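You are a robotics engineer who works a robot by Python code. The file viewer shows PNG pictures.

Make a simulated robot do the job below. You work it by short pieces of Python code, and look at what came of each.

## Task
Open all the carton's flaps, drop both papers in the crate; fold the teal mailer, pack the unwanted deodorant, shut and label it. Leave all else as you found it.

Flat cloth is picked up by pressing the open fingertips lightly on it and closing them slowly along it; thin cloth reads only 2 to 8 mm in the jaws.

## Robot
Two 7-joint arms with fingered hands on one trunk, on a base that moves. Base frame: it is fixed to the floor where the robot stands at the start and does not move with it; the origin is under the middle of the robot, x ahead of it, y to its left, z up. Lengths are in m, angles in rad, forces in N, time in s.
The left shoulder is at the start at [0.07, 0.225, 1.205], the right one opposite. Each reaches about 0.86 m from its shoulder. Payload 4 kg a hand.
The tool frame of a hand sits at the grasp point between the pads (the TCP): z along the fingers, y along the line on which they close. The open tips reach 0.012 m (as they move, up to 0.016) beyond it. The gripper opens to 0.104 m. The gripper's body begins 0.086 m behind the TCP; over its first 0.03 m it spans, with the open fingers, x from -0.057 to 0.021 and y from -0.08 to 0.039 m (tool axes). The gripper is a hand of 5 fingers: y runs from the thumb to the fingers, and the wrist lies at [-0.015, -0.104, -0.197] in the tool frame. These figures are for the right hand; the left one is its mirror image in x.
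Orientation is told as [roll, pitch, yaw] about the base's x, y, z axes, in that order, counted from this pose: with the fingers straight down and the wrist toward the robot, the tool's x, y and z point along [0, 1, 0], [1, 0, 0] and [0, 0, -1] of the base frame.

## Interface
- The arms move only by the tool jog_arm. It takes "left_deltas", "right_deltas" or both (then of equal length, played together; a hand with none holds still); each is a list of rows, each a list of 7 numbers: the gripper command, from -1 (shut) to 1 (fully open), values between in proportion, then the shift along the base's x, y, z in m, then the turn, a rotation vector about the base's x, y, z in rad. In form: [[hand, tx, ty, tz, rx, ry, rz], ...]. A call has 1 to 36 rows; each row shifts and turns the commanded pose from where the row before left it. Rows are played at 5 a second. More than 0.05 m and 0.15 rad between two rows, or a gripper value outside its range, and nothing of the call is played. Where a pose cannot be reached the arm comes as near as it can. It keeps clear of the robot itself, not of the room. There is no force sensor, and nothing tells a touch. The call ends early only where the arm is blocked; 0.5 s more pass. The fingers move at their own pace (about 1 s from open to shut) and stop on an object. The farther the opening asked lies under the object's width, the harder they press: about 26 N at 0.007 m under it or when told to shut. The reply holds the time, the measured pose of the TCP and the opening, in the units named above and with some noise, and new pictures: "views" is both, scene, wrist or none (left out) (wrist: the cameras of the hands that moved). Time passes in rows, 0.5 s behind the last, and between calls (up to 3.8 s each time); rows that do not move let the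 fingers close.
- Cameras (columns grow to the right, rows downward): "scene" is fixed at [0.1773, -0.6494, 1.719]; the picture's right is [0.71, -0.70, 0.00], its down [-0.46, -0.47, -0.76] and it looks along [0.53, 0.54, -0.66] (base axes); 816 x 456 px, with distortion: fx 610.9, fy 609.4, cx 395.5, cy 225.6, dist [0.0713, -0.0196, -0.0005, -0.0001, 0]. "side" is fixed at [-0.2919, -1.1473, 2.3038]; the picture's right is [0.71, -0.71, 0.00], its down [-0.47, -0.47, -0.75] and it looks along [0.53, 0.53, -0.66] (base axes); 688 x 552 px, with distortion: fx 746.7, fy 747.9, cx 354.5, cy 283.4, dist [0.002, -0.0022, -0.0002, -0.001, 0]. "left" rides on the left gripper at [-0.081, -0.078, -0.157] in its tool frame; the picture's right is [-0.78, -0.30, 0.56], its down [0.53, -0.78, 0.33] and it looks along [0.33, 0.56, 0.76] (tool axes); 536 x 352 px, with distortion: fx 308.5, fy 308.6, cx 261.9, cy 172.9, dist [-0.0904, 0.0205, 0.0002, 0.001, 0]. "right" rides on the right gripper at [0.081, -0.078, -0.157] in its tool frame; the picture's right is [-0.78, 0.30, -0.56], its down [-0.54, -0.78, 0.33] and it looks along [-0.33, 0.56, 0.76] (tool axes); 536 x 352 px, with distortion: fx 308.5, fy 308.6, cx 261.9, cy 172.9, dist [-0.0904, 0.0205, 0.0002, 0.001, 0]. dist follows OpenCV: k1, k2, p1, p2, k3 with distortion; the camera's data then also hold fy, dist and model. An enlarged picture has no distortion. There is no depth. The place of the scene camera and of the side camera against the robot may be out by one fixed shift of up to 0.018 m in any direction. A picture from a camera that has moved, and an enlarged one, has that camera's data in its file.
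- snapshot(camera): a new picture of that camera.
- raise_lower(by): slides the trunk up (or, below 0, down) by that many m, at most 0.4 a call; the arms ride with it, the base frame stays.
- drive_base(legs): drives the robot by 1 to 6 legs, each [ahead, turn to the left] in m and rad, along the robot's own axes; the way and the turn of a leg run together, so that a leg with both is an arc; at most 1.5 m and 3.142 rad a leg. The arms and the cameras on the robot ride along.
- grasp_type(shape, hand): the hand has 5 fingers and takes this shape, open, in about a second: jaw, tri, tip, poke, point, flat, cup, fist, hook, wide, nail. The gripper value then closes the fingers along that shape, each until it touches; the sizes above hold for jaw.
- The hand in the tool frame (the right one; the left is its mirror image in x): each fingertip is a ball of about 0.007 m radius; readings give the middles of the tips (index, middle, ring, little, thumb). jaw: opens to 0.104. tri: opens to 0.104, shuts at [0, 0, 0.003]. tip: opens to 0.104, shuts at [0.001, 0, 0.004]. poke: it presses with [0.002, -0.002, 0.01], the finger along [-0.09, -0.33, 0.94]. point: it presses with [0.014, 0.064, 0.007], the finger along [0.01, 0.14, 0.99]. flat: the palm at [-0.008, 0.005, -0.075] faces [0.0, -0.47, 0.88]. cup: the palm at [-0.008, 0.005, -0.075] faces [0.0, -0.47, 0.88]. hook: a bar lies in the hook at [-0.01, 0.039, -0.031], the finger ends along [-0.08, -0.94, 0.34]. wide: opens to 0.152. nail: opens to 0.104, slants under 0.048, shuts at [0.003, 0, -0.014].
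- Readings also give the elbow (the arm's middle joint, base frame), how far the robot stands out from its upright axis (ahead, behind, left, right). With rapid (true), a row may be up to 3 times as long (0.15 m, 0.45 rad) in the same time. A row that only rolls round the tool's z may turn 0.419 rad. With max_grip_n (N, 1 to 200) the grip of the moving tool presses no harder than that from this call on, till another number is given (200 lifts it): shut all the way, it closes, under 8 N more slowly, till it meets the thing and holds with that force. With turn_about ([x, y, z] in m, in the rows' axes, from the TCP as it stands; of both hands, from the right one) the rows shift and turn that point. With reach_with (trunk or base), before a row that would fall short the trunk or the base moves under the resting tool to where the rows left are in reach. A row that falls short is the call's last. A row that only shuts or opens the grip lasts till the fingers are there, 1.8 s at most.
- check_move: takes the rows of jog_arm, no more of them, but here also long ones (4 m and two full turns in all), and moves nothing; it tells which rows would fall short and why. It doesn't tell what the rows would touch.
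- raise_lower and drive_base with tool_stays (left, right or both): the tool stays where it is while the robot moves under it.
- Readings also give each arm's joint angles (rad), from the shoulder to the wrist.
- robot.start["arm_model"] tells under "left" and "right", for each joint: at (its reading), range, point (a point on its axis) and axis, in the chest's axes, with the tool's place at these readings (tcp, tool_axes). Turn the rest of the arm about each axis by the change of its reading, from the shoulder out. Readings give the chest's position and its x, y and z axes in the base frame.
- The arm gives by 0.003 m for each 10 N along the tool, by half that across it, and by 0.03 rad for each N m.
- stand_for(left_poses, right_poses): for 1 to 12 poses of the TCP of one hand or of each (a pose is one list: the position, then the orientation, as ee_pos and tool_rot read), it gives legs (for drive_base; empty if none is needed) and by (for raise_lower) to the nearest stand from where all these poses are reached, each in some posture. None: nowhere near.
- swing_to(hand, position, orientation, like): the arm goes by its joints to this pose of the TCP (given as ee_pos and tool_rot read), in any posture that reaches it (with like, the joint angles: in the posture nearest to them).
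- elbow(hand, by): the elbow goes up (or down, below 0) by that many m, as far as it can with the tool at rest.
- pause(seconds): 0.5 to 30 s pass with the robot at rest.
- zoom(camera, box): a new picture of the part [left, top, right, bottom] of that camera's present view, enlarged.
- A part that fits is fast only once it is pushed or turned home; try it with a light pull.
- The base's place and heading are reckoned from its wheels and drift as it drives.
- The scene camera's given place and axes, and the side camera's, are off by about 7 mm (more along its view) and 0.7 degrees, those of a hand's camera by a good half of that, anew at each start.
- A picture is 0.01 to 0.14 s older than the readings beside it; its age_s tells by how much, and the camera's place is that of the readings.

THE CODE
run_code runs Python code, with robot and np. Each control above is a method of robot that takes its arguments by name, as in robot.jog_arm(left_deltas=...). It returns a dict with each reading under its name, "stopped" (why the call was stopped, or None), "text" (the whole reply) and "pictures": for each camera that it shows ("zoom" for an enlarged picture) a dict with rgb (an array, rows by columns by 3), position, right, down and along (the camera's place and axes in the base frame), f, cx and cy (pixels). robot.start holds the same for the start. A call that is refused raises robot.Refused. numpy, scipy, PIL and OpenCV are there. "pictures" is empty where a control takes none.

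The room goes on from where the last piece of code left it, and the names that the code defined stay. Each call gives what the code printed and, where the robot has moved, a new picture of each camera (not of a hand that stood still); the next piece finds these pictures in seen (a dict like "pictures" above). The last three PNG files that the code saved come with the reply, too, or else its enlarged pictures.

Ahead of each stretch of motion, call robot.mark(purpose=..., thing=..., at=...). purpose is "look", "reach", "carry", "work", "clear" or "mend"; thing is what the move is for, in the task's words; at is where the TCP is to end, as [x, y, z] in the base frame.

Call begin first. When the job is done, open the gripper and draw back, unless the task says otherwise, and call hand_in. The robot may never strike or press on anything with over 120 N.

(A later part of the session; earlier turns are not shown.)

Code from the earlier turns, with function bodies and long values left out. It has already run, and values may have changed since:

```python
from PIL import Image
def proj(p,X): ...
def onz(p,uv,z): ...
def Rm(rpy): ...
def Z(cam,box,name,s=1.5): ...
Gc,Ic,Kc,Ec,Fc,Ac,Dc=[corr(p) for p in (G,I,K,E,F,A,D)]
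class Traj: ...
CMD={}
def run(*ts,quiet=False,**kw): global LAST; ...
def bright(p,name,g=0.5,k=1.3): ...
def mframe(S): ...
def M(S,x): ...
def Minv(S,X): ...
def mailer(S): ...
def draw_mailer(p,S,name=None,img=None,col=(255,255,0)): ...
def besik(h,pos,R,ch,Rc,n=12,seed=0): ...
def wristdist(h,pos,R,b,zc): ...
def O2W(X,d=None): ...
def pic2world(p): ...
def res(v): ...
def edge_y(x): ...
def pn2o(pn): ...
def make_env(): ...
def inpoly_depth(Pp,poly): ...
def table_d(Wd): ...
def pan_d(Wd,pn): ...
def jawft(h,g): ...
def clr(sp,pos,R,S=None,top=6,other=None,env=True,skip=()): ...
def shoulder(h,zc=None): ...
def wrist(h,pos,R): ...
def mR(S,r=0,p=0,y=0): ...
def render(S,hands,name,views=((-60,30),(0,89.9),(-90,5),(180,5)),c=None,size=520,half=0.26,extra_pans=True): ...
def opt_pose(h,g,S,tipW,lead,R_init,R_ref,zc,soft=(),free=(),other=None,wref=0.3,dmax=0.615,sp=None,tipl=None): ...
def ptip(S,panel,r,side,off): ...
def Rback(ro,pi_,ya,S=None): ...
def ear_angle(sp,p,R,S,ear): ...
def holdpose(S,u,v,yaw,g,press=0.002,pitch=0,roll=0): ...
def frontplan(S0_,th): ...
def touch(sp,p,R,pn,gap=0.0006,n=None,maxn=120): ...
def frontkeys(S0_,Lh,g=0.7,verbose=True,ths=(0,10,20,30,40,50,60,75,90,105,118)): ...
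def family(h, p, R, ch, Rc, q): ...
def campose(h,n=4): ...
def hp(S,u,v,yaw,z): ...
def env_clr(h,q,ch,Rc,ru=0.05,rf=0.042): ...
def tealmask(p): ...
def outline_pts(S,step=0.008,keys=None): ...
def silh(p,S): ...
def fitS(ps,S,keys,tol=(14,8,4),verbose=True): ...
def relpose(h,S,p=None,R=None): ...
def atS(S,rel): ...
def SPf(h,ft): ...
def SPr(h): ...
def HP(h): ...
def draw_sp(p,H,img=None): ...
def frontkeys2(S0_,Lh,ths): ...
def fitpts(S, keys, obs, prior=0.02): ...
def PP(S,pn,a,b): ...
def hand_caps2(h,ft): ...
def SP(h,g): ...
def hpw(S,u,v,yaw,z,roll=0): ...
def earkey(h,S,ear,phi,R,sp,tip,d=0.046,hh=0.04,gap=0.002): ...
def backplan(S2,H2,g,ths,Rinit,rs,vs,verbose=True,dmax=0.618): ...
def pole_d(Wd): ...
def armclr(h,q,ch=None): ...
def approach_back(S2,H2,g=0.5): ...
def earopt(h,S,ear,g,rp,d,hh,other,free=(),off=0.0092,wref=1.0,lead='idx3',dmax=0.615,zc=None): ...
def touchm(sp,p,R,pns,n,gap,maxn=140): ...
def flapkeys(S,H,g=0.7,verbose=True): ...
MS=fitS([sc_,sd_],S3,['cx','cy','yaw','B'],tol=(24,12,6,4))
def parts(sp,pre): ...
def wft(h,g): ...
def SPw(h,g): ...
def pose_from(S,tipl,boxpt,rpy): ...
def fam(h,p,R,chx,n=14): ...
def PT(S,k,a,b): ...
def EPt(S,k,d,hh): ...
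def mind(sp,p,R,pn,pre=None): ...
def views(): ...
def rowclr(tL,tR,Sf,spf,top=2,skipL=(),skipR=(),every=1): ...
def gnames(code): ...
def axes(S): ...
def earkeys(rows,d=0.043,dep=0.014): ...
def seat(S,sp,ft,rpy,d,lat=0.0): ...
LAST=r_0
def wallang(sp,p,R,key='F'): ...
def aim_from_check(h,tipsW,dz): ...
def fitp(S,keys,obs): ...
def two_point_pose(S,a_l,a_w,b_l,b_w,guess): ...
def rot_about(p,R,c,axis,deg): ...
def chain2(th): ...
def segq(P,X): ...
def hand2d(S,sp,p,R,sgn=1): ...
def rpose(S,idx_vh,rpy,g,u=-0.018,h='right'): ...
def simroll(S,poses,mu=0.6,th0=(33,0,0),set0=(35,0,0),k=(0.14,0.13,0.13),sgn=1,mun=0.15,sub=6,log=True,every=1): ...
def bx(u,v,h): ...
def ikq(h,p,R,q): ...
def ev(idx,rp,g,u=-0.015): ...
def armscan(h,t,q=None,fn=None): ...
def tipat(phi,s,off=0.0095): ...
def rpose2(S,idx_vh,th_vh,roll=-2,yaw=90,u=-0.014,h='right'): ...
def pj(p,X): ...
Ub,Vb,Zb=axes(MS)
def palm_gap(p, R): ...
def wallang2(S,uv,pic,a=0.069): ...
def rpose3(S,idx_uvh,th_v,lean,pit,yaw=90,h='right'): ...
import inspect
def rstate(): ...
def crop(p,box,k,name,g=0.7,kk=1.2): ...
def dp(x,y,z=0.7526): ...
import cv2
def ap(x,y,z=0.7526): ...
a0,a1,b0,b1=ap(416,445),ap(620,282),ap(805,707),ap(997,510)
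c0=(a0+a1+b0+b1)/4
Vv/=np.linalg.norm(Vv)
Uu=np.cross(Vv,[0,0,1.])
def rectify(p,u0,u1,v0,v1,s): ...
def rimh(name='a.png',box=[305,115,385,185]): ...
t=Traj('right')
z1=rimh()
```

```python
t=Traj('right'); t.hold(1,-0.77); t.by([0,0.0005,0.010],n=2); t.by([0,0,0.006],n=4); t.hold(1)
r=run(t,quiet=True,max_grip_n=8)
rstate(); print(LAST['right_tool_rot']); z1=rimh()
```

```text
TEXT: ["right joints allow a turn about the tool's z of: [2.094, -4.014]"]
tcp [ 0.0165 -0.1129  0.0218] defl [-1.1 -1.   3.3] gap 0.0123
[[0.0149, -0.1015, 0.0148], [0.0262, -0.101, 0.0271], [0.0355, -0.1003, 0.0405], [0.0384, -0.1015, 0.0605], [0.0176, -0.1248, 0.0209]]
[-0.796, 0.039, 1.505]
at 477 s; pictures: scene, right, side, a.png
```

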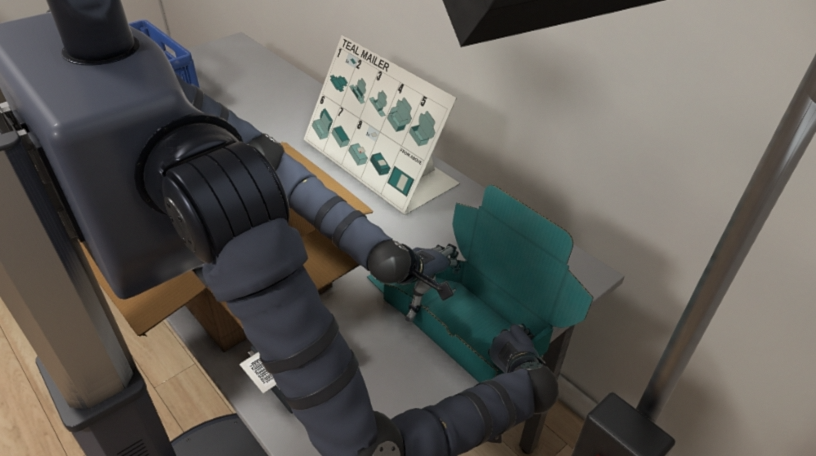

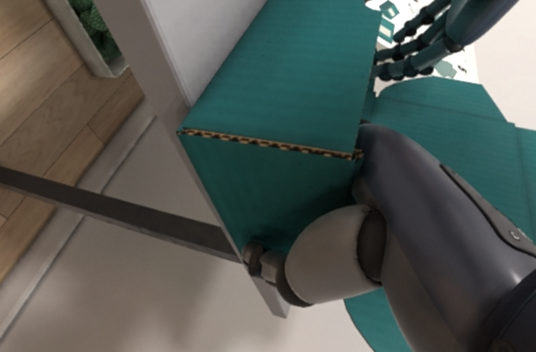

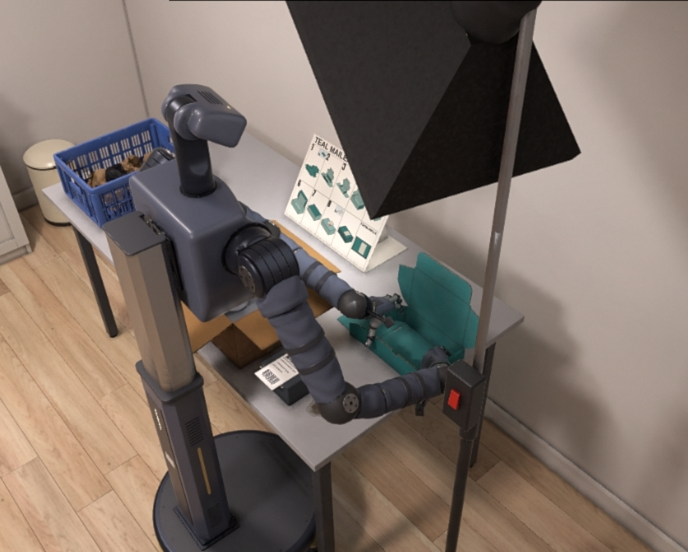

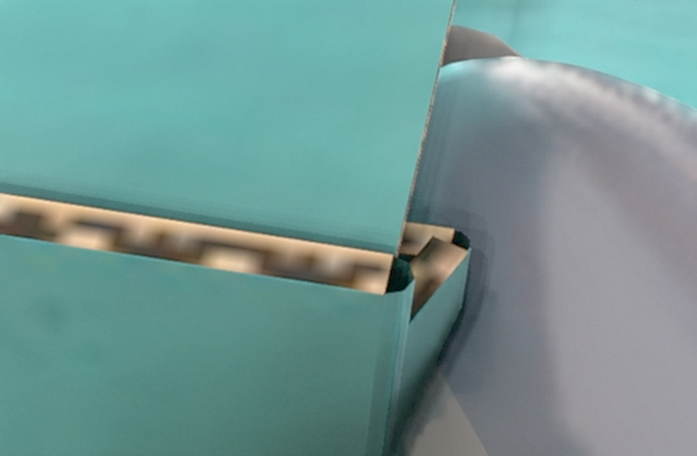

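```python
t=Traj('right'); t.by([0,0.0003,0.006],n=2); t.hold(2)
r=run(t,quiet=True,max_grip_n=20)
rstate(); z0=rimh('b.png')
t=Traj('right'); t.by([0,0.0005,-0.018],n=5); t.hold(1)
r=run(t,quiet=True)
rstate(); print(LAST['right_tool_rot']); z1=rimh()
```

```text
TEXT: ["right joints allow a turn about the tool's z of: [2.094, -4.014]"]
tcp [ 0.0157 -0.1131  0.0261] defl [-1.9 -1.4  1.6] gap 0.0107
[[0.0145, -0.1017, 0.0185], [0.0254, -0.1012, 0.0315], [0.0346, -0.1005, 0.045], [0.0374, -0.1017, 0.0649], [0.0182, -0.1246, 0.0257]]
TEXT: ["right joints allow a turn about the tool's z of: [2.094, -4.014]"]
tcp [ 0.017  -0.1113  0.0162] defl [-0.5 -0.2  9.7] gap 0.0132
[[0.0157, -0.0997, 0.0098], [0.0268, -0.0995, 0.0214], [0.0362, -0.0989, 0.0348], [0.0394, -0.1002, 0.0547], [0.0194, -0.1235, 0.0166]]
[-0.786, 0.035, 1.497]
at 479 s; pictures: scene, right, side, b.png, a.png
```

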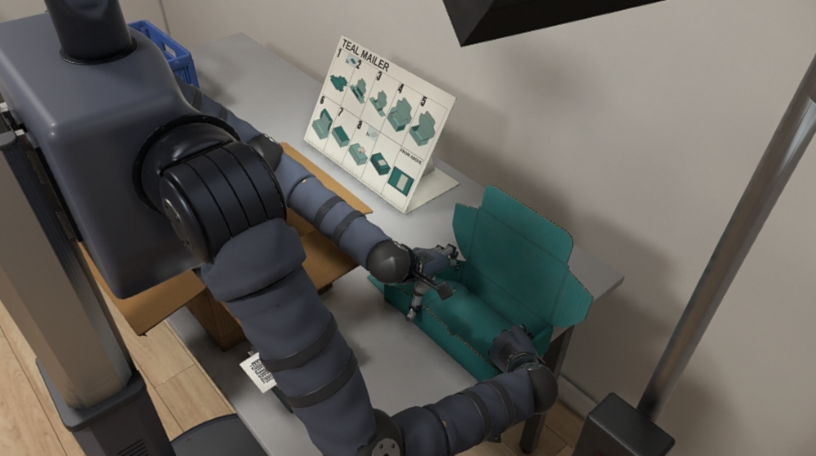

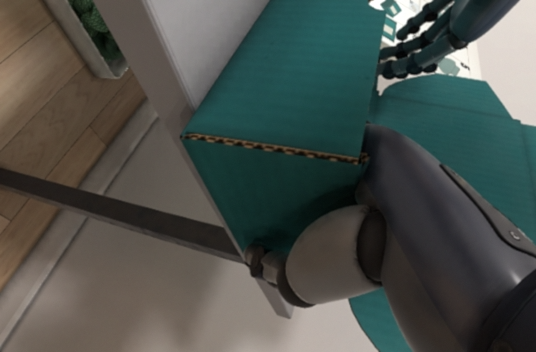

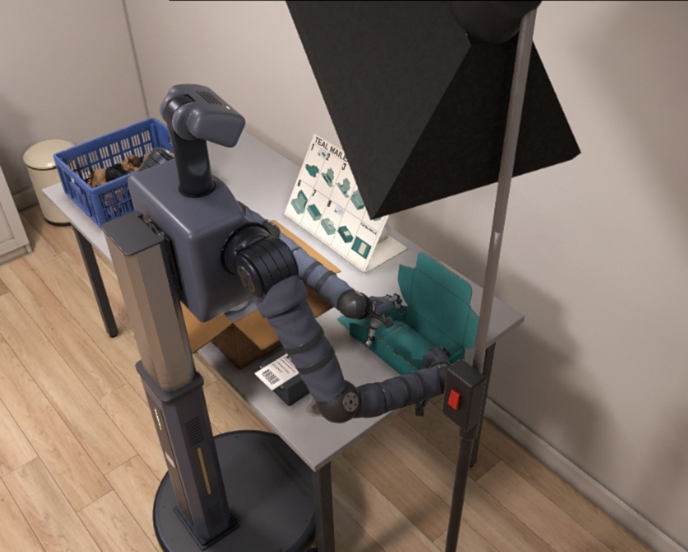

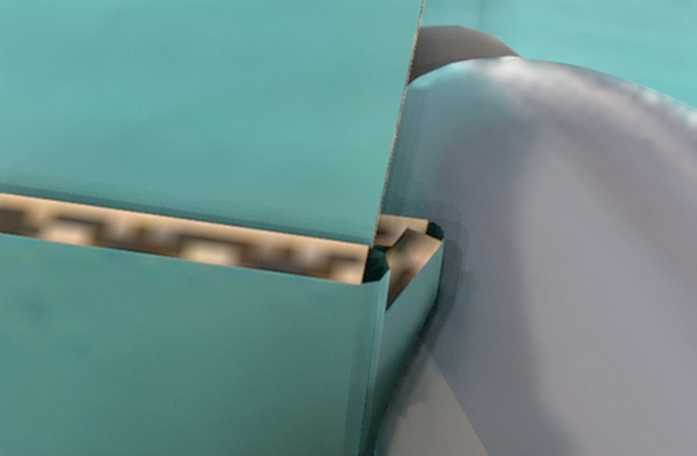

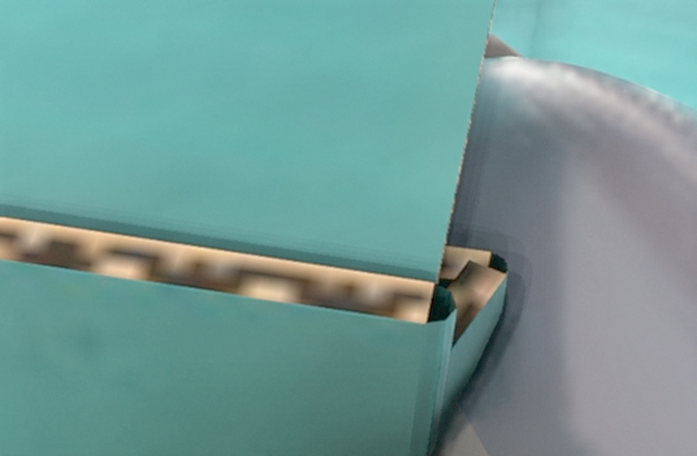

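```python
c1=np.array(proj(seen['scene'],bx(-0.072,-0.112,0.068)))[0]; c2=np.array(proj(seen['scene'],bx(0.072,-0.112,0.068)))[0]; print(c1,c2)
za=Z('scene',[430,335,566,411],None,1.0); zb=Z('scene',[470,290,606,366],None,1.0)
def around(p,X,r,k,name):
    uv=proj(p,X)[0]; im=Image.fromarray((np.clip((p['rgb']/255.)**0.6*1.3,0,1)*255).astype(np.uint8))
    im=im.crop([int(uv[0]-r),int(uv[1]-r),int(uv[0]+r),int(uv[1]+r)]).resize((2*r*k,2*r*k),Image.LANCZOS); im.save(name); return int(uv[0]-r),int(uv[1]-r)
o1=around(za,bx(-0.072,-0.112,0.068),60,7,'a.png'); o2=around(zb,bx(0.072,-0.112,0.068),60,7,'b.png')
z1=Z('right',[325,135,385,185],None,1.8); bright(z1,'c.png',0.6,1.3)
```

```text
[493.5773 378.6783] [546.2016 335.7381]
at 479 s; pictures: a.png, b.png, c.png
```

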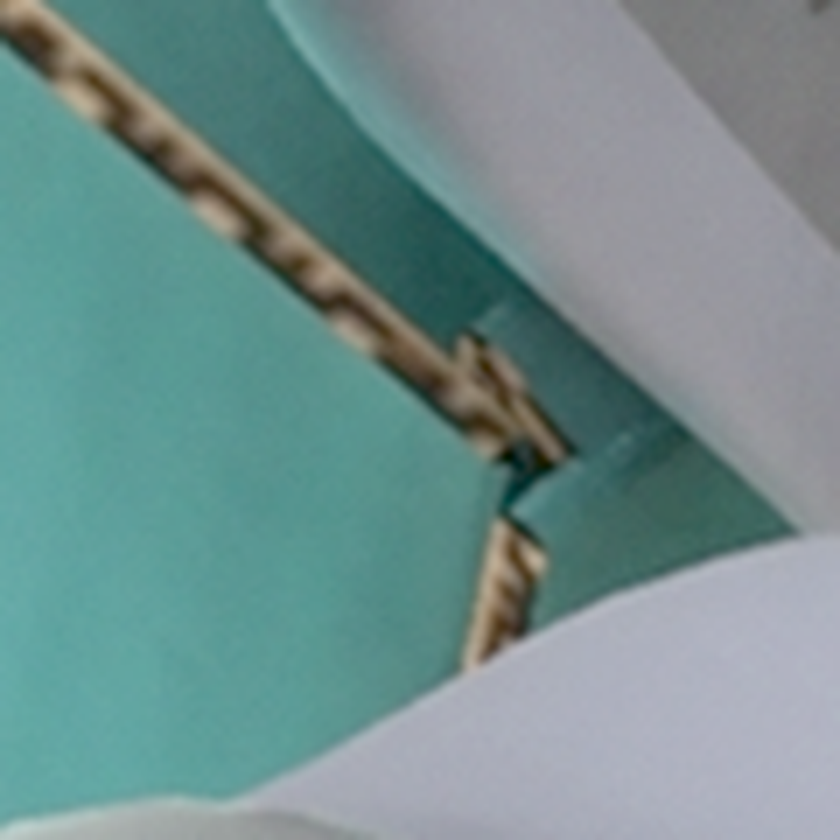

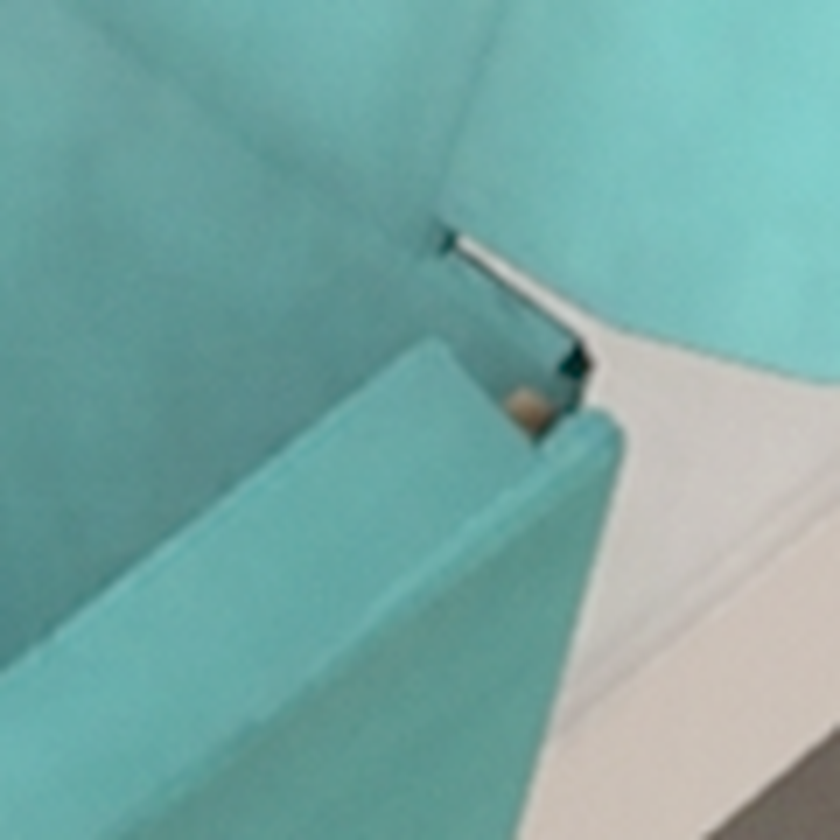

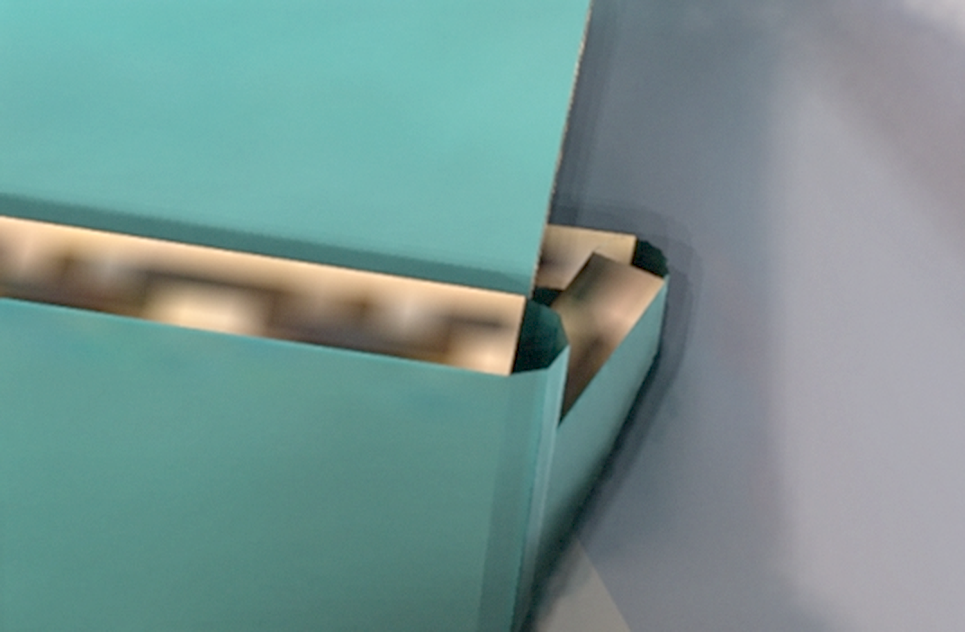

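```python
def lstate():
    p=np.array(LAST['left_ee_pos']); R=Rm(LAST['left_tool_rot']); ft=np.array(LAST['left_fingertips'])
    print('L tcp',np.round(Minv(MS,p),4),'defl',np.round((p-CMD['left'][0])*1000,1),'gap',LAST['left_finger_gap'])
    print(np.round([Minv(MS,p+R@f) for f in ft],4).tolist()); return p,R,ft
p,R,ft=lstate(); print(ft.tolist())
for g in (0.5,0.85,0.9,0.95,1.0):
    f=np.array(wft('left',g)); print(g,np.round(f[:,1],4),np.round(Minv(MS,p+R@f[4]),4),np.round(Minv(MS,p+R@f[1]),4),np.round(Minv(MS,p+R@f[2]),4))
sc_,sd_=views(); 
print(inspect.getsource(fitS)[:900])
```

```text
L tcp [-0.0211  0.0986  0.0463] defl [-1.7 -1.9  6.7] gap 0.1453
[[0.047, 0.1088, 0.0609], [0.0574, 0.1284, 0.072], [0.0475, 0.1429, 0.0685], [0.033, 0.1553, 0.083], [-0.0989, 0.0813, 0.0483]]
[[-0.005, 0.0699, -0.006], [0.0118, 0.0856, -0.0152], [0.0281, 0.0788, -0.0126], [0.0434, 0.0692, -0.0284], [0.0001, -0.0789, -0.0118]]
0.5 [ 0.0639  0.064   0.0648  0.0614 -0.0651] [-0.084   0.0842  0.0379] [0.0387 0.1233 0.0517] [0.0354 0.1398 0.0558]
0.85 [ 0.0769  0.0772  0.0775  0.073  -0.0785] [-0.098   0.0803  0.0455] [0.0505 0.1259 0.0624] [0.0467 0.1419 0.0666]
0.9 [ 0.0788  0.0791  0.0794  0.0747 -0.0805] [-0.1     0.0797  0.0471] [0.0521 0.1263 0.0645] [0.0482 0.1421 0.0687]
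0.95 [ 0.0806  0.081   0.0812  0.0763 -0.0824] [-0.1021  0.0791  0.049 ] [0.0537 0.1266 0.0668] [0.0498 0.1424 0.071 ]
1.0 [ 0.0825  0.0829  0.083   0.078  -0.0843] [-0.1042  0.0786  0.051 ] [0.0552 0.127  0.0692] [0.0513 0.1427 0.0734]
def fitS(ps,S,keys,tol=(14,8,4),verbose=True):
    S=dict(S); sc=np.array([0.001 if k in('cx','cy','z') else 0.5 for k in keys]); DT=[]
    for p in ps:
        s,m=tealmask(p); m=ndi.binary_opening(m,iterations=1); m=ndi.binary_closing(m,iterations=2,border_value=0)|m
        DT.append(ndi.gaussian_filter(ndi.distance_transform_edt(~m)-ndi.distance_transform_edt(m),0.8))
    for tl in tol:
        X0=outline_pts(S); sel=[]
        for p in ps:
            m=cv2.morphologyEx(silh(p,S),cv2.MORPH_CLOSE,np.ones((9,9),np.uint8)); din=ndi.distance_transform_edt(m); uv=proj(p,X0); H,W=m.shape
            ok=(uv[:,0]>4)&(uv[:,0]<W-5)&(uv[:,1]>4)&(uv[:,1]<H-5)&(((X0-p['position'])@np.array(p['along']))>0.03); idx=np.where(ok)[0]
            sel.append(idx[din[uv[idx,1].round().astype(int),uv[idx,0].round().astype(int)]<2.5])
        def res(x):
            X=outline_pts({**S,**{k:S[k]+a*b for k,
at 479 s; pictures: 542_zoom.png, 543_zoom.png
```

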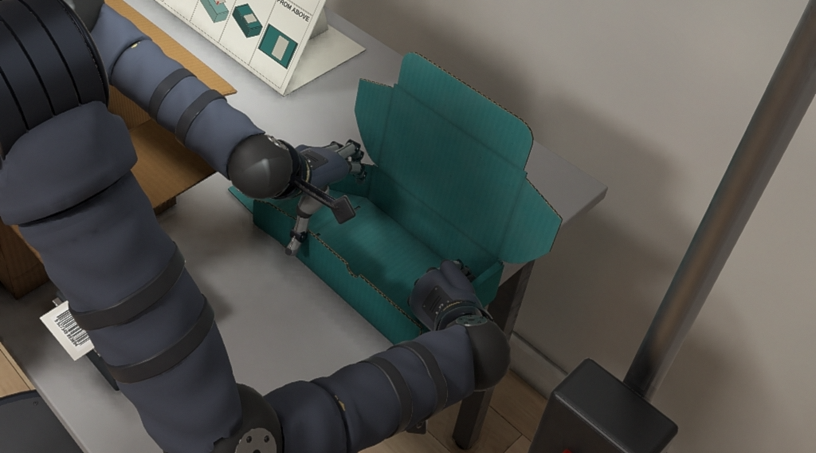

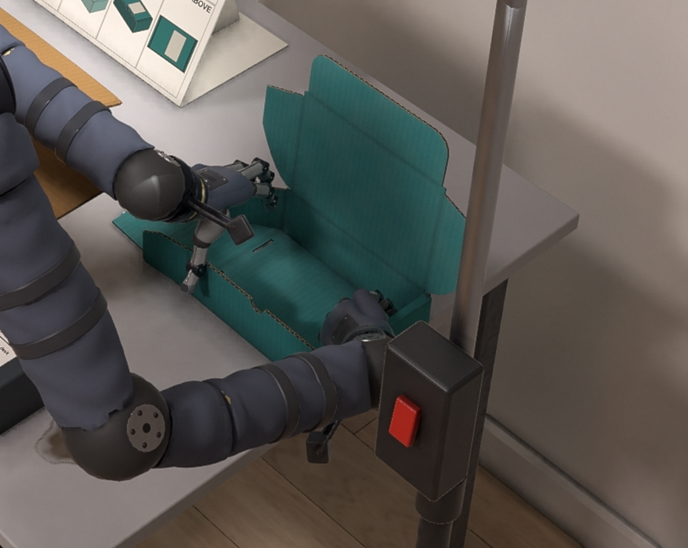

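```python
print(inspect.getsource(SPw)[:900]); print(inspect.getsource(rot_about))
sp=SPw('left',0.86); print(type(sp), np.array(sp[0]).shape if isinstance(sp,tuple) else np.array(sp).shape)
```

```text
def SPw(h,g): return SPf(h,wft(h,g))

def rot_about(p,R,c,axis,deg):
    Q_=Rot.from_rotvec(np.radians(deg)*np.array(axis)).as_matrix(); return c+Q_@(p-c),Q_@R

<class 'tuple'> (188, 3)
at 479 s; pictures: none, as the robot has not moved
```

```python
def wall_top_u(p,R,g):
    c,rad=SPw('left',g)[:2]; Xw=np.array([Minv(MS,p+R@x) for x in c]); ok=(Xw[:,0]<-0.04)&(np.abs(Xw[:,2]-0.0684)<rad)&(Xw[:,1]<0.112)
    return (Xw[ok,0]+np.sqrt(rad[ok]**2-(Xw[ok,2]-0.0684)**2)).max()
pl_,Rl_,ftl=lstate()
cring=pl_+Rl_@ftl[2]
for g,dg in ((0.86,0),(0.9,0),(0.9,1),(0.9,2),(0.95,1),(1.0,0)):
    p2,R2=rot_about(pl_,Rl_,cring,Vb,dg); print(g,dg,round(wall_top_u(p2,R2,g),4),np.round(Minv(MS,p2),4))
p2,R2=rot_about(CMD['left'][0],CMD['left'][1],cring,Vb,1.5)
tl=Traj('left'); tl.to(p2,R2,0.9,n=3); print(armscan('left',tl)[0])
print({k:v for k,v in robot.check_move(left_deltas=tl.rows()).items() if k=='text'})
```

```text
L tcp [-0.0211  0.0986  0.0463] defl [-1.7 -1.9  6.7] gap 0.1453
[[0.047, 0.1088, 0.0609], [0.0574, 0.1284, 0.072], [0.0475, 0.1429, 0.0685], [0.033, 0.1553, 0.083], [-0.0989, 0.0813, 0.0483]]
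0.86 0 -0.0772 [-0.0211  0.0986  0.0463]
0.9 0 -0.0806 [-0.0211  0.0986  0.0463]
0.9 1 -0.0815 [-0.0215  0.0986  0.0475]
0.9 2 -0.0829 [-0.0218  0.0986  0.0487]
0.95 1 -0.0849 [-0.0215  0.0986  0.0475]
1.0 0 -0.0869 [-0.0211  0.0986  0.0463]
[62, 62, 64, 64]
{'text': 'every row is in reach\nleft fingertips at the last pose, as now bent (base frame): [[0.875, -0.105, 0.803], [0.887, -0.087, 0.813], [0.878, -0.071, 0.812], [0.865, -0.057, 0.826], [0.727, -0.123, 0.798]]'}
at 479 s; pictures: scene, side
```

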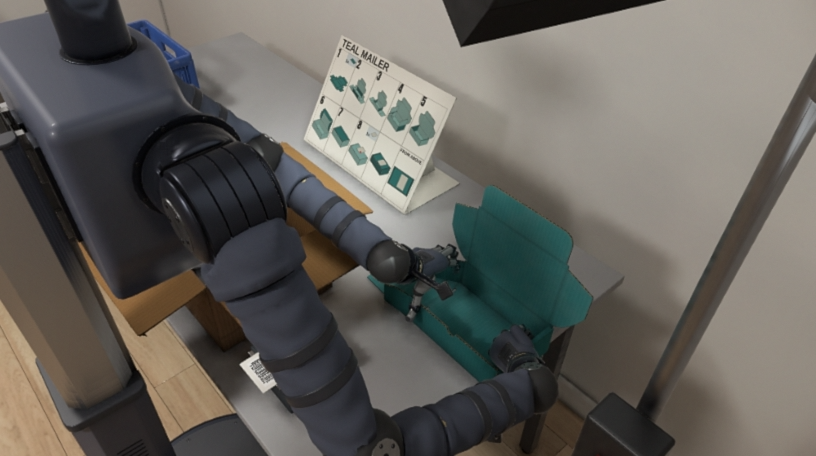

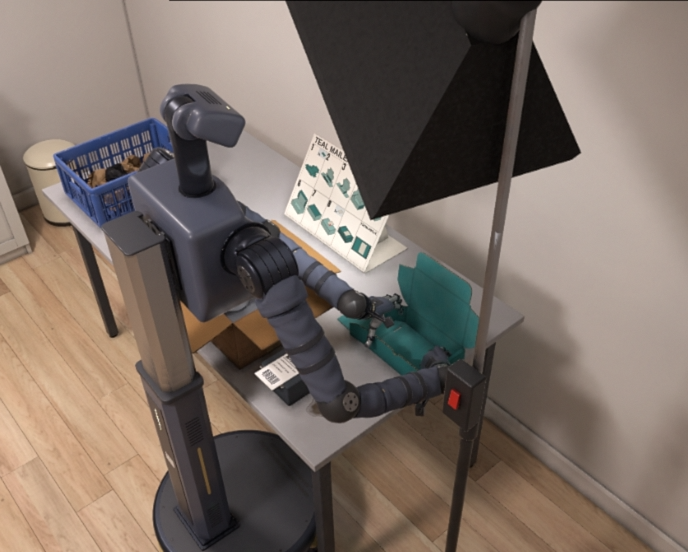

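```python
p2,R2=rot_about(CMD['left'][0],CMD['left'][1],cring,Vb,1.0)
tl=Traj('left'); tl.hold(1); tl.to(p2,R2,0.9,n=2); tl.g[-2]=0.9
t=Traj('right'); t.by([0,0,0.016],n=3); t.hold(2)
robot.mark(purpose='mend',thing='teal mailer: rim caught on the front wall, freed',at=[float(x) for x in t.p[-1]])
r=run(tl,t,quiet=True,max_grip_n=12)
rstate(); lstate()
za=Z('scene',[430,335,566,411],None,1.0); around(za,bx(-0.072,-0.112,0.068),60,6,'a.png')
z1=rimh('b.png')
```

```text
TEXT: ["left joints allow a turn about the tool's z of: [1.571, 0.0]", "right joints allow a turn about the tool's z of: [2.094, -4.014]"]
tcp [ 0.0175 -0.1132  0.0219] defl [-0.1 -2.2 -0.6] gap 0.0119
[[0.0152, -0.1018, 0.0158], [0.0272, -0.1014, 0.0272], [0.0365, -0.1008, 0.0407], [0.0394, -0.1019, 0.0607], [0.0192, -0.1239, 0.021]]
L tcp [-0.0193  0.0995  0.0455] defl [ 0.6 -1.3  4.8] gap 0.146
[[0.0555, 0.1097, 0.063], [0.0614, 0.1289, 0.0711], [0.0476, 0.1434, 0.0631], [0.0379, 0.1564, 0.0843], [-0.0973, 0.0828, 0.0485]]
at 481 s; pictures: scene, right, side, a.png, b.png
```

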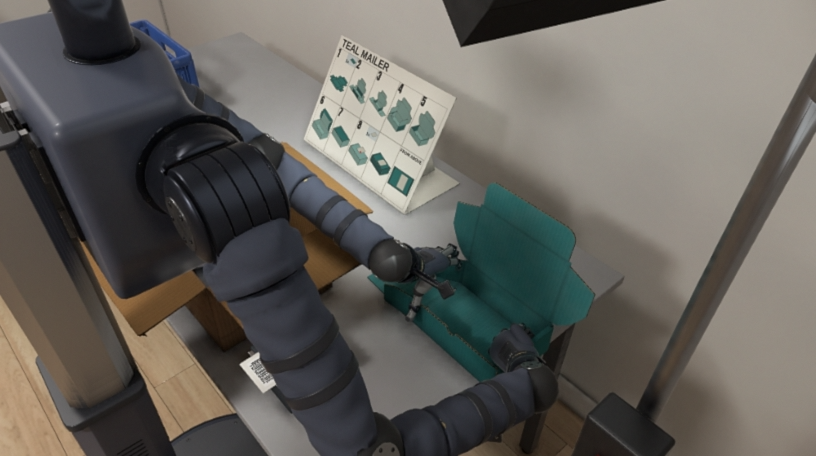

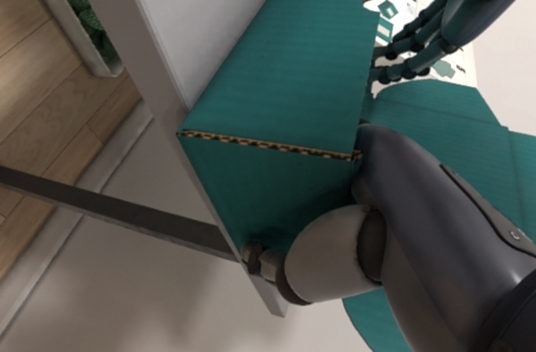

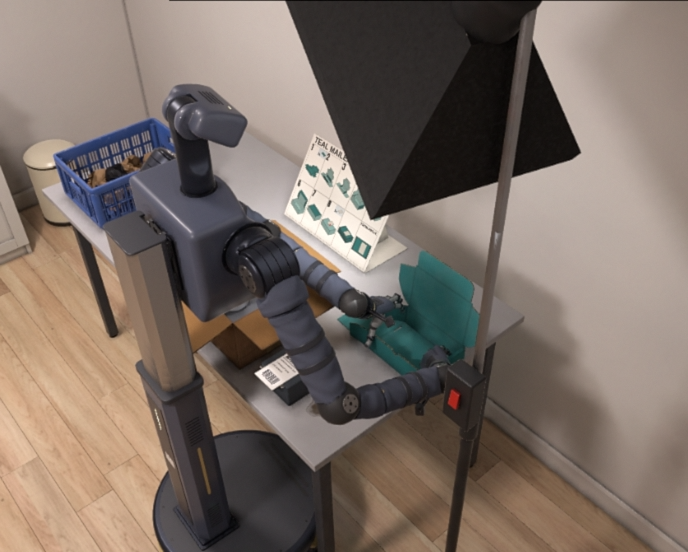

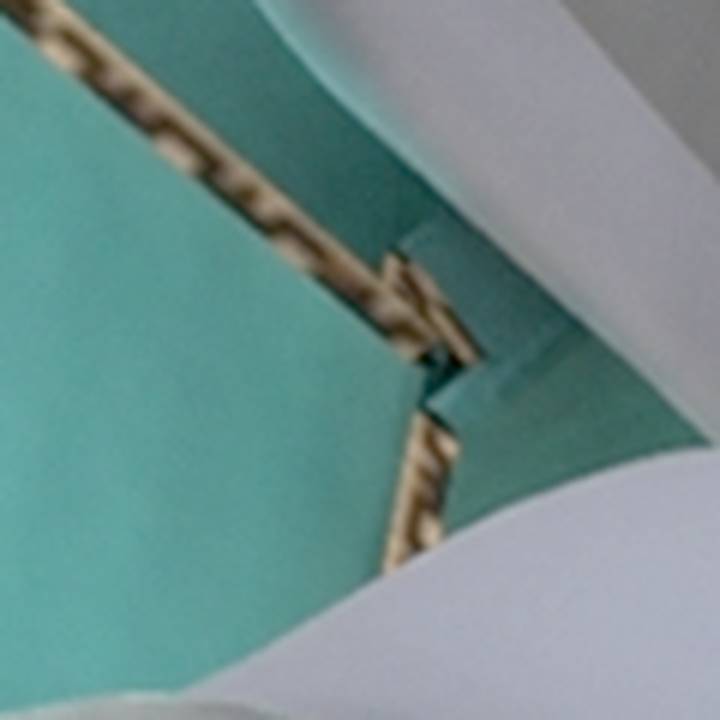

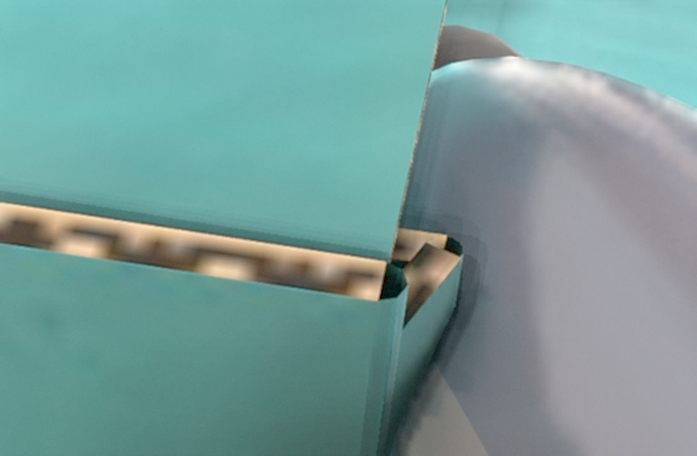

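```python
print(LAST['left_fingertips'],LAST['left_tool_rot'])
sc_,sd_=views()
S_=fitS([sc_,sd_],MS,['B','lid','F'],tol=(10,6,4)); print({k:round(S_[k],2) for k in ('B','lid','F')})
z1=Z('left',[140,70,320,220],None,1.6); bright(z1,'a.png',0.7,1.4)
z2=Z('side',[370,280,440,350],None,1.2); bright(z2,'b.png',0.7,1.4)
z3=Z('scene',[400,225,480,300],None,1.6); bright(z3,'c.png',0.7,1.4)
```

```text
[[-0.0062, 0.0767, -0.0092], [0.0113, 0.0875, -0.0161], [0.0284, 0.0764, -0.0092], [0.0433, 0.072, -0.0309], [0.0007, -0.0789, -0.0116]] [0.005, -0.109, 0.156]
{'B': 83.6216, 'lid': -0.555, 'F': 109.5974} inliers 208 of 394
{'B': 83.62, 'lid': -0.55, 'F': 109.6}
at 481 s; pictures: a.png, b.png, c.png
```

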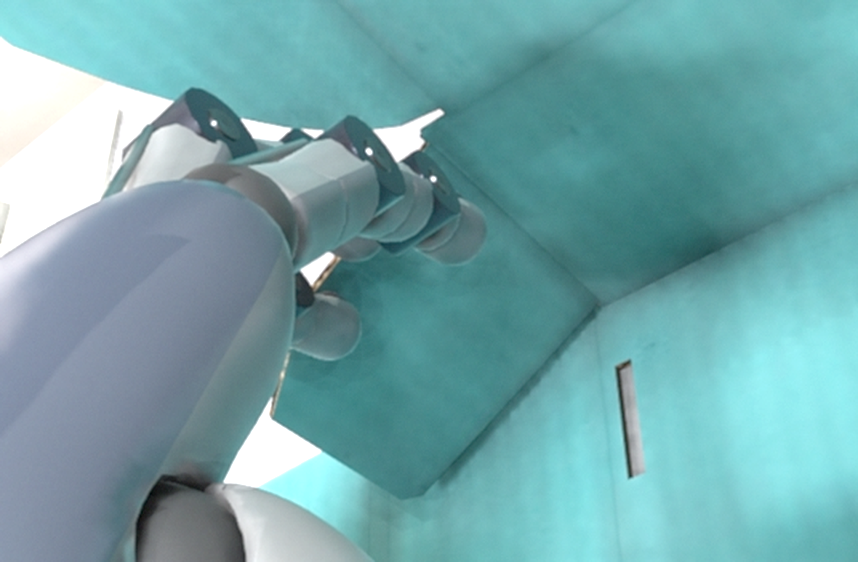

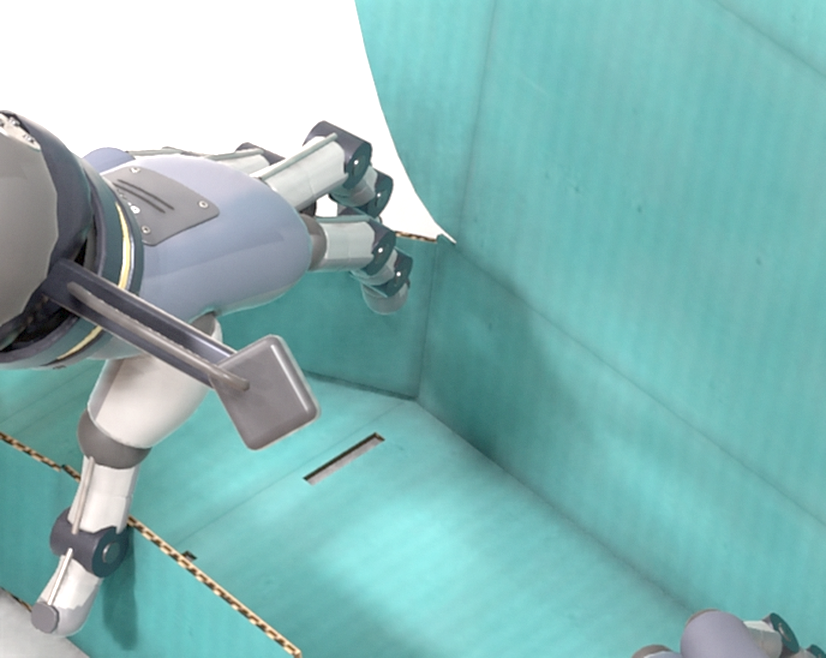

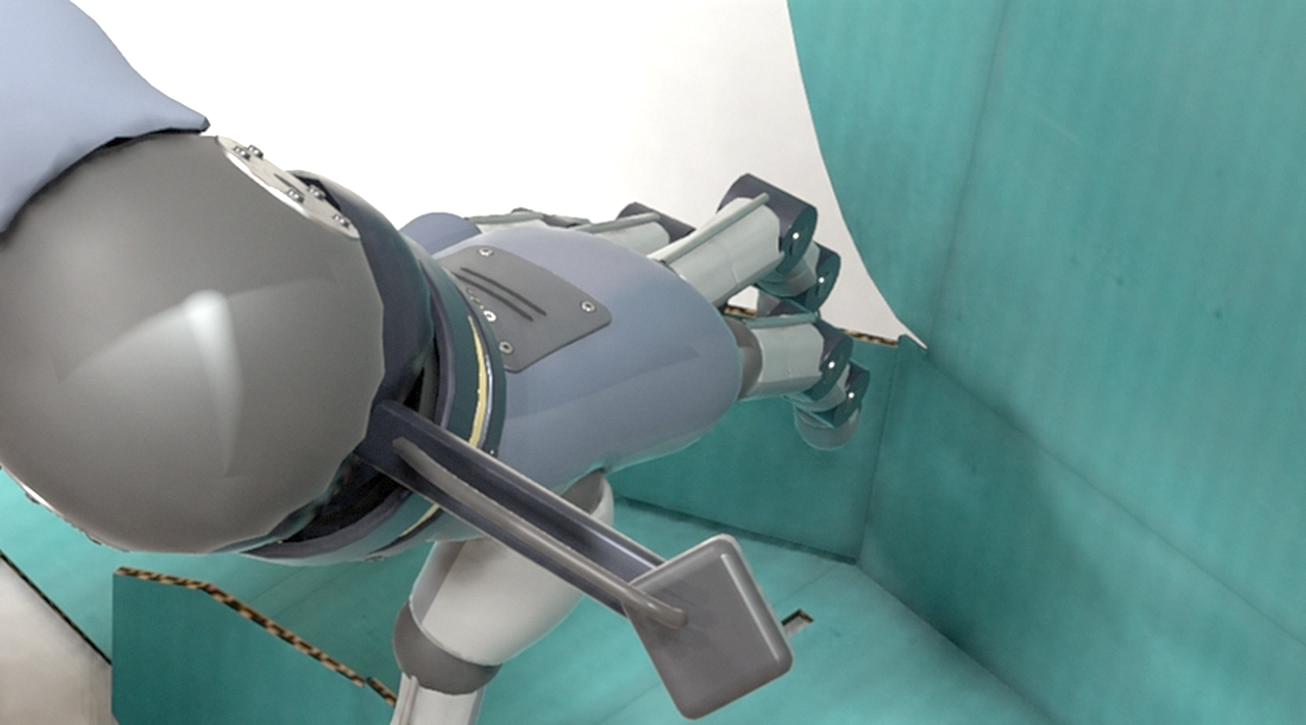

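```python
pl_,Rl_,ftl=lstate(); cm=pl_+Rl_@ftl[1]
p2,R2=rot_about(CMD['left'][0],CMD['left'][1],cm,Vb,2.5); p2=p2-0.003*Ub
tl=Traj('left'); tl.to(p2,R2,0.9,n=3); tl.hold(1)
r=run(tl,quiet=True)
lstate(); rstate()
za=Z('scene',[430,335,566,411],None,1.0); around(za,bx(-0.072,-0.112,0.068),60,6,'a.png')
z1=rimh('b.png')
```

```text
L tcp [-0.0193  0.0995  0.0455] defl [ 0.6 -1.3  4.8] gap 0.146
[[0.0555, 0.1097, 0.063], [0.0614, 0.1289, 0.0711], [0.0476, 0.1434, 0.0631], [0.0379, 0.1564, 0.0843], [-0.0973, 0.0828, 0.0485]]
TEXT: ["left joints allow a turn about the tool's z of: [1.571, 0.0]"]
L tcp [-0.0222  0.1003  0.0488] defl [ 2.  -0.5  4.5] gap 0.147
[[0.055, 0.1112, 0.0649], [0.0614, 0.1289, 0.073], [0.0472, 0.1439, 0.069], [0.0394, 0.1591, 0.0887], [-0.1005, 0.083, 0.0537]]
tcp [ 0.0177 -0.1135  0.0217] defl [ 0.1 -2.5 -0.8] gap 0.0123
[[0.0163, -0.1028, 0.0146], [0.0275, -0.102, 0.0272], [0.0367, -0.1011, 0.0405], [0.0397, -0.1023, 0.0605], [0.0194, -0.1242, 0.0207]]
at 483 s; pictures: scene, left, side, a.png, b.png
```

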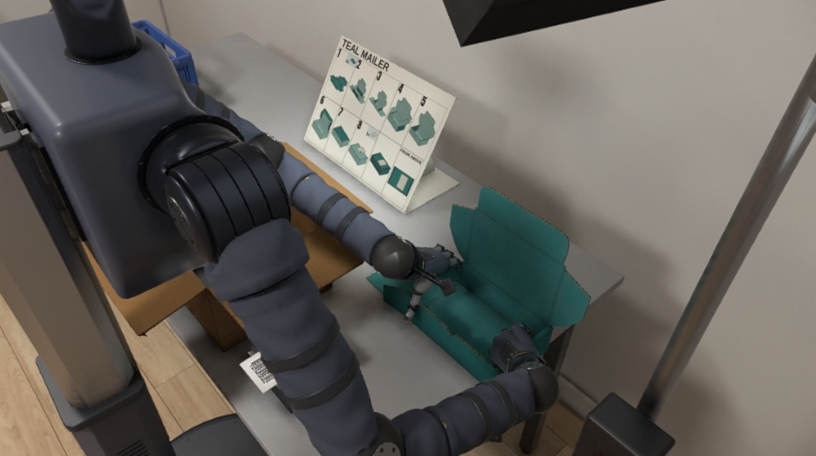

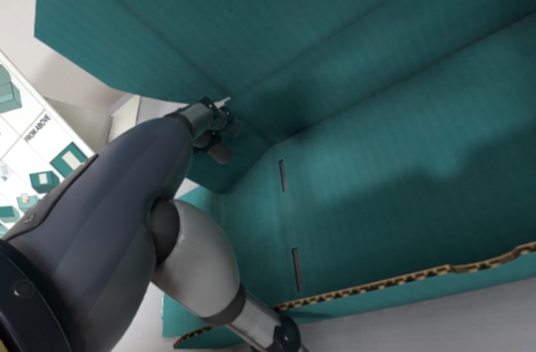

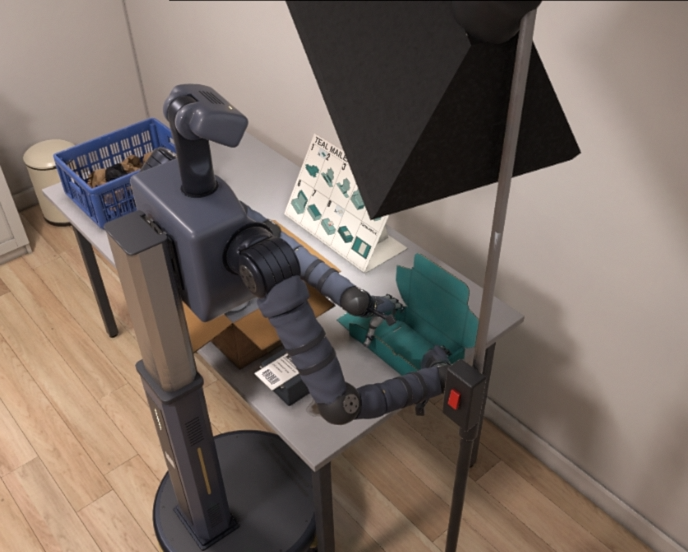

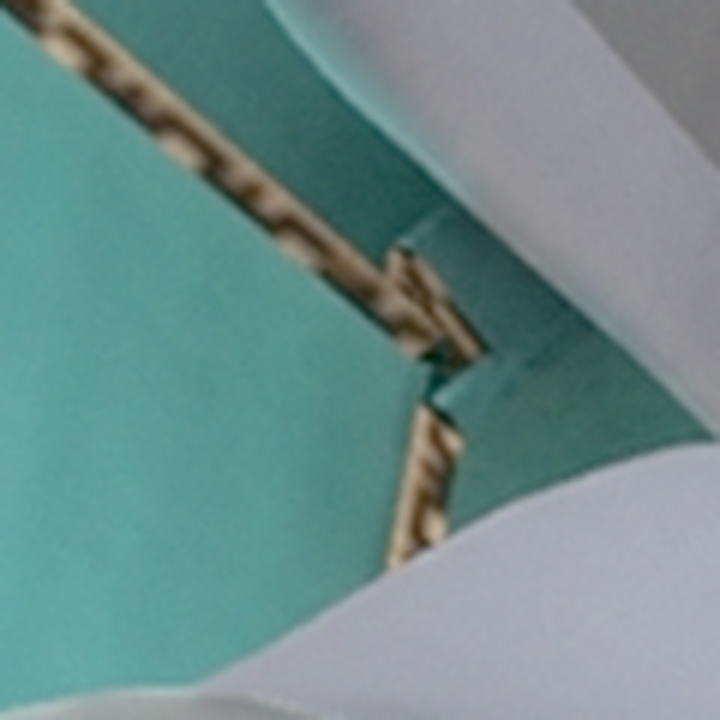

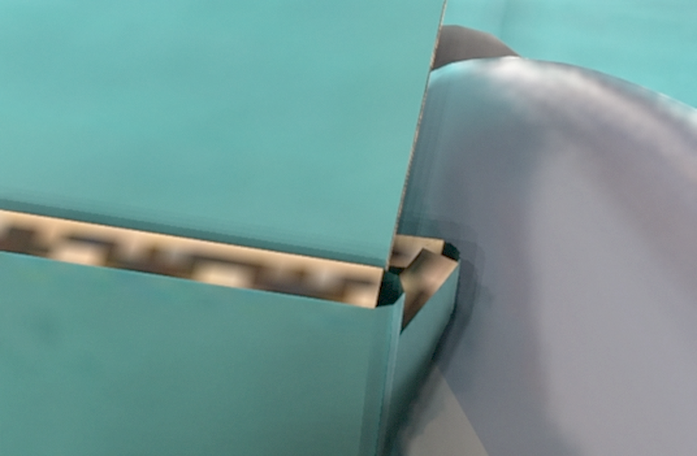

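```python
print(LAST['left_fingertips'],LAST['left_tool_rot'],LAST['right_fingertips'])
pl_,Rl_,ftl=lstate(); print(wall_top_u(pl_,Rl_,0.88))
z1=Z('left',[220,280,340,352],None,1.6); bright(z1,'a.png',0.7,1.4)
z2=Z('side',[350,305,410,360],None,1.2); bright(z2,'b.png',0.7,1.4)
z3=Z('scene',[370,260,460,330],None,1.4); bright(z3,'c.png',0.7,1.4)
```

```text
[[-0.0058, 0.0787, -0.0106], [0.0102, 0.0893, -0.0177], [0.0278, 0.0784, -0.0141], [0.0447, 0.0755, -0.0338], [0.0002, -0.0796, -0.0107]] [0.017, -0.072, 0.155] [[0.0058, 0.011, 0.0037], [-0.011, 0.0114, 0.0028], [-0.027, 0.0119, 0.0001], [-0.0433, 0.01, -0.0117], [-0.0003, -0.0106, 0.0022]]
L tcp [-0.0222  0.1003  0.0488] defl [ 2.  -0.5  4.5] gap 0.147
[[0.055, 0.1112, 0.0649], [0.0614, 0.1289, 0.073], [0.0472, 0.1439, 0.069], [0.0394, 0.1591, 0.0887], [-0.1005, 0.083, 0.0537]]
-0.08188547894974334
at 483 s; pictures: a.png, b.png, c.png
```

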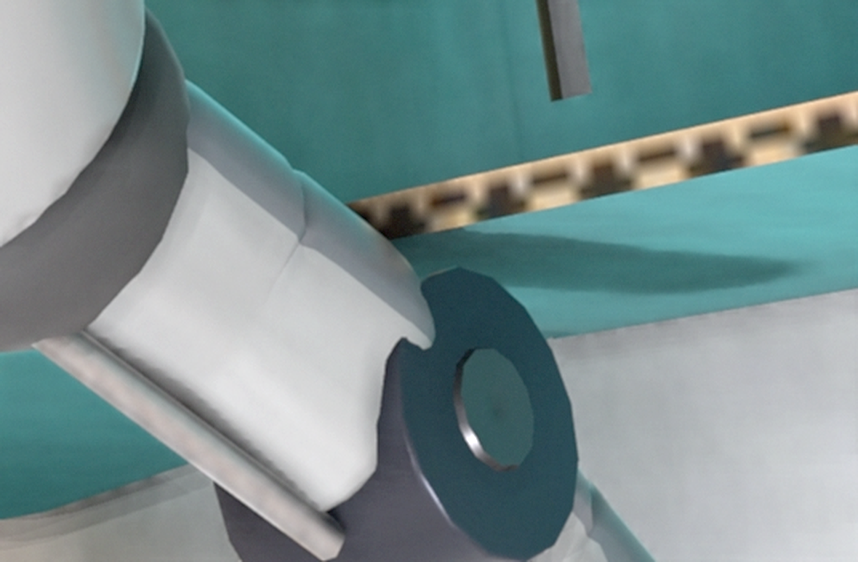

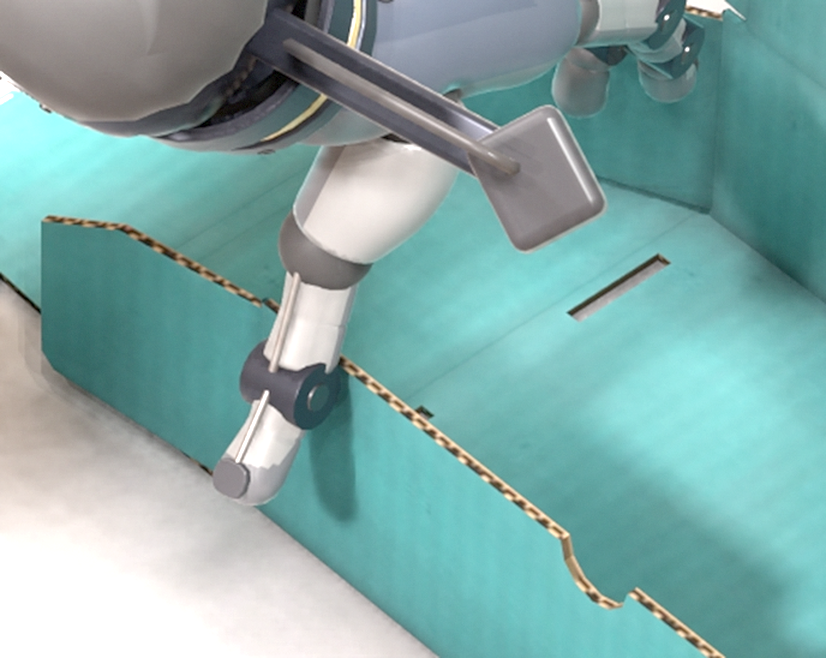

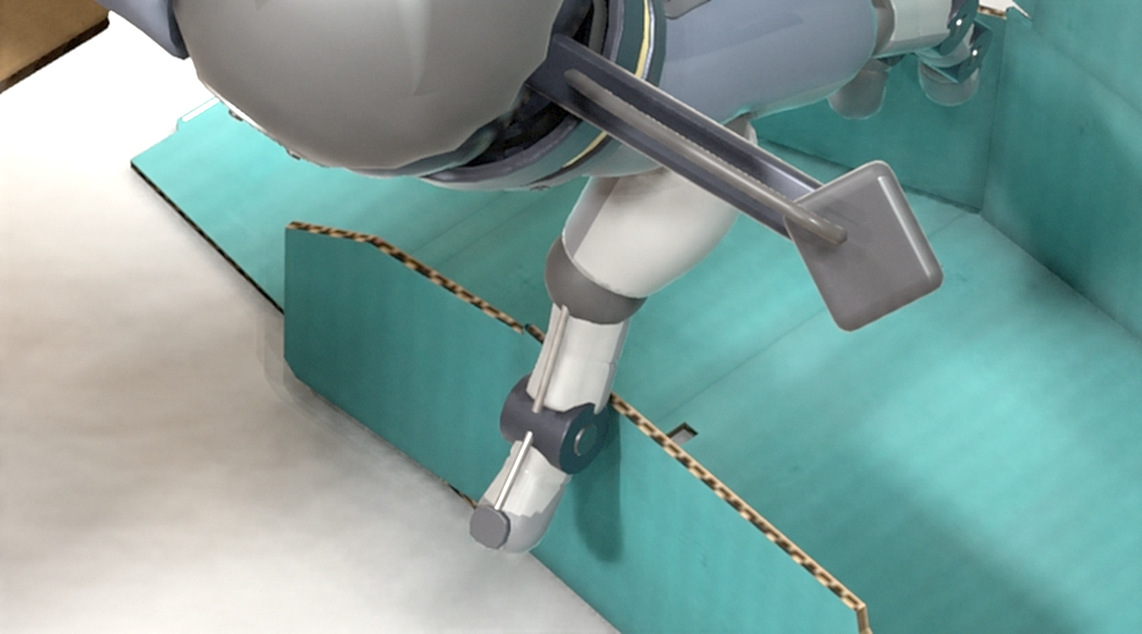

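```python
t=Traj('right'); t.by(-0.0015*Vb+np.array([0,0,0.004]),n=2); t.g[-2]=-0.4; t.g[-1]=0.0; t.hold(1,0.15); t.hold(2,0.15)
r=run(t,quiet=True)
rstate(); lstate()
za=Z('scene',[430,335,566,411],None,1.0); around(za,bx(-0.072,-0.112,0.068),60,6,'a.png')
z1=rimh('b.png')
```

```text
TEXT: ["right joints allow a turn about the tool's z of: [2.094, -4.014]"]
tcp [ 0.0162 -0.1137  0.0285] defl [-1.3 -1.1  2. ] gap 0.0599
[[0.0141, -0.0769, 0.021], [0.0266, -0.0763, 0.032], [0.0349, -0.0765, 0.0465], [0.0378, -0.0723, 0.0653], [0.0179, -0.1517, 0.0283]]
L tcp [-0.0233  0.1015  0.0486] defl [1.  0.8 4.3] gap 0.1448
[[0.0538, 0.1132, 0.0647], [0.0511, 0.1292, 0.0639], [0.0468, 0.1468, 0.0671], [0.0378, 0.1608, 0.0885], [-0.1016, 0.0829, 0.055]]
at 485 s; pictures: scene, right, side, a.png, b.png
```

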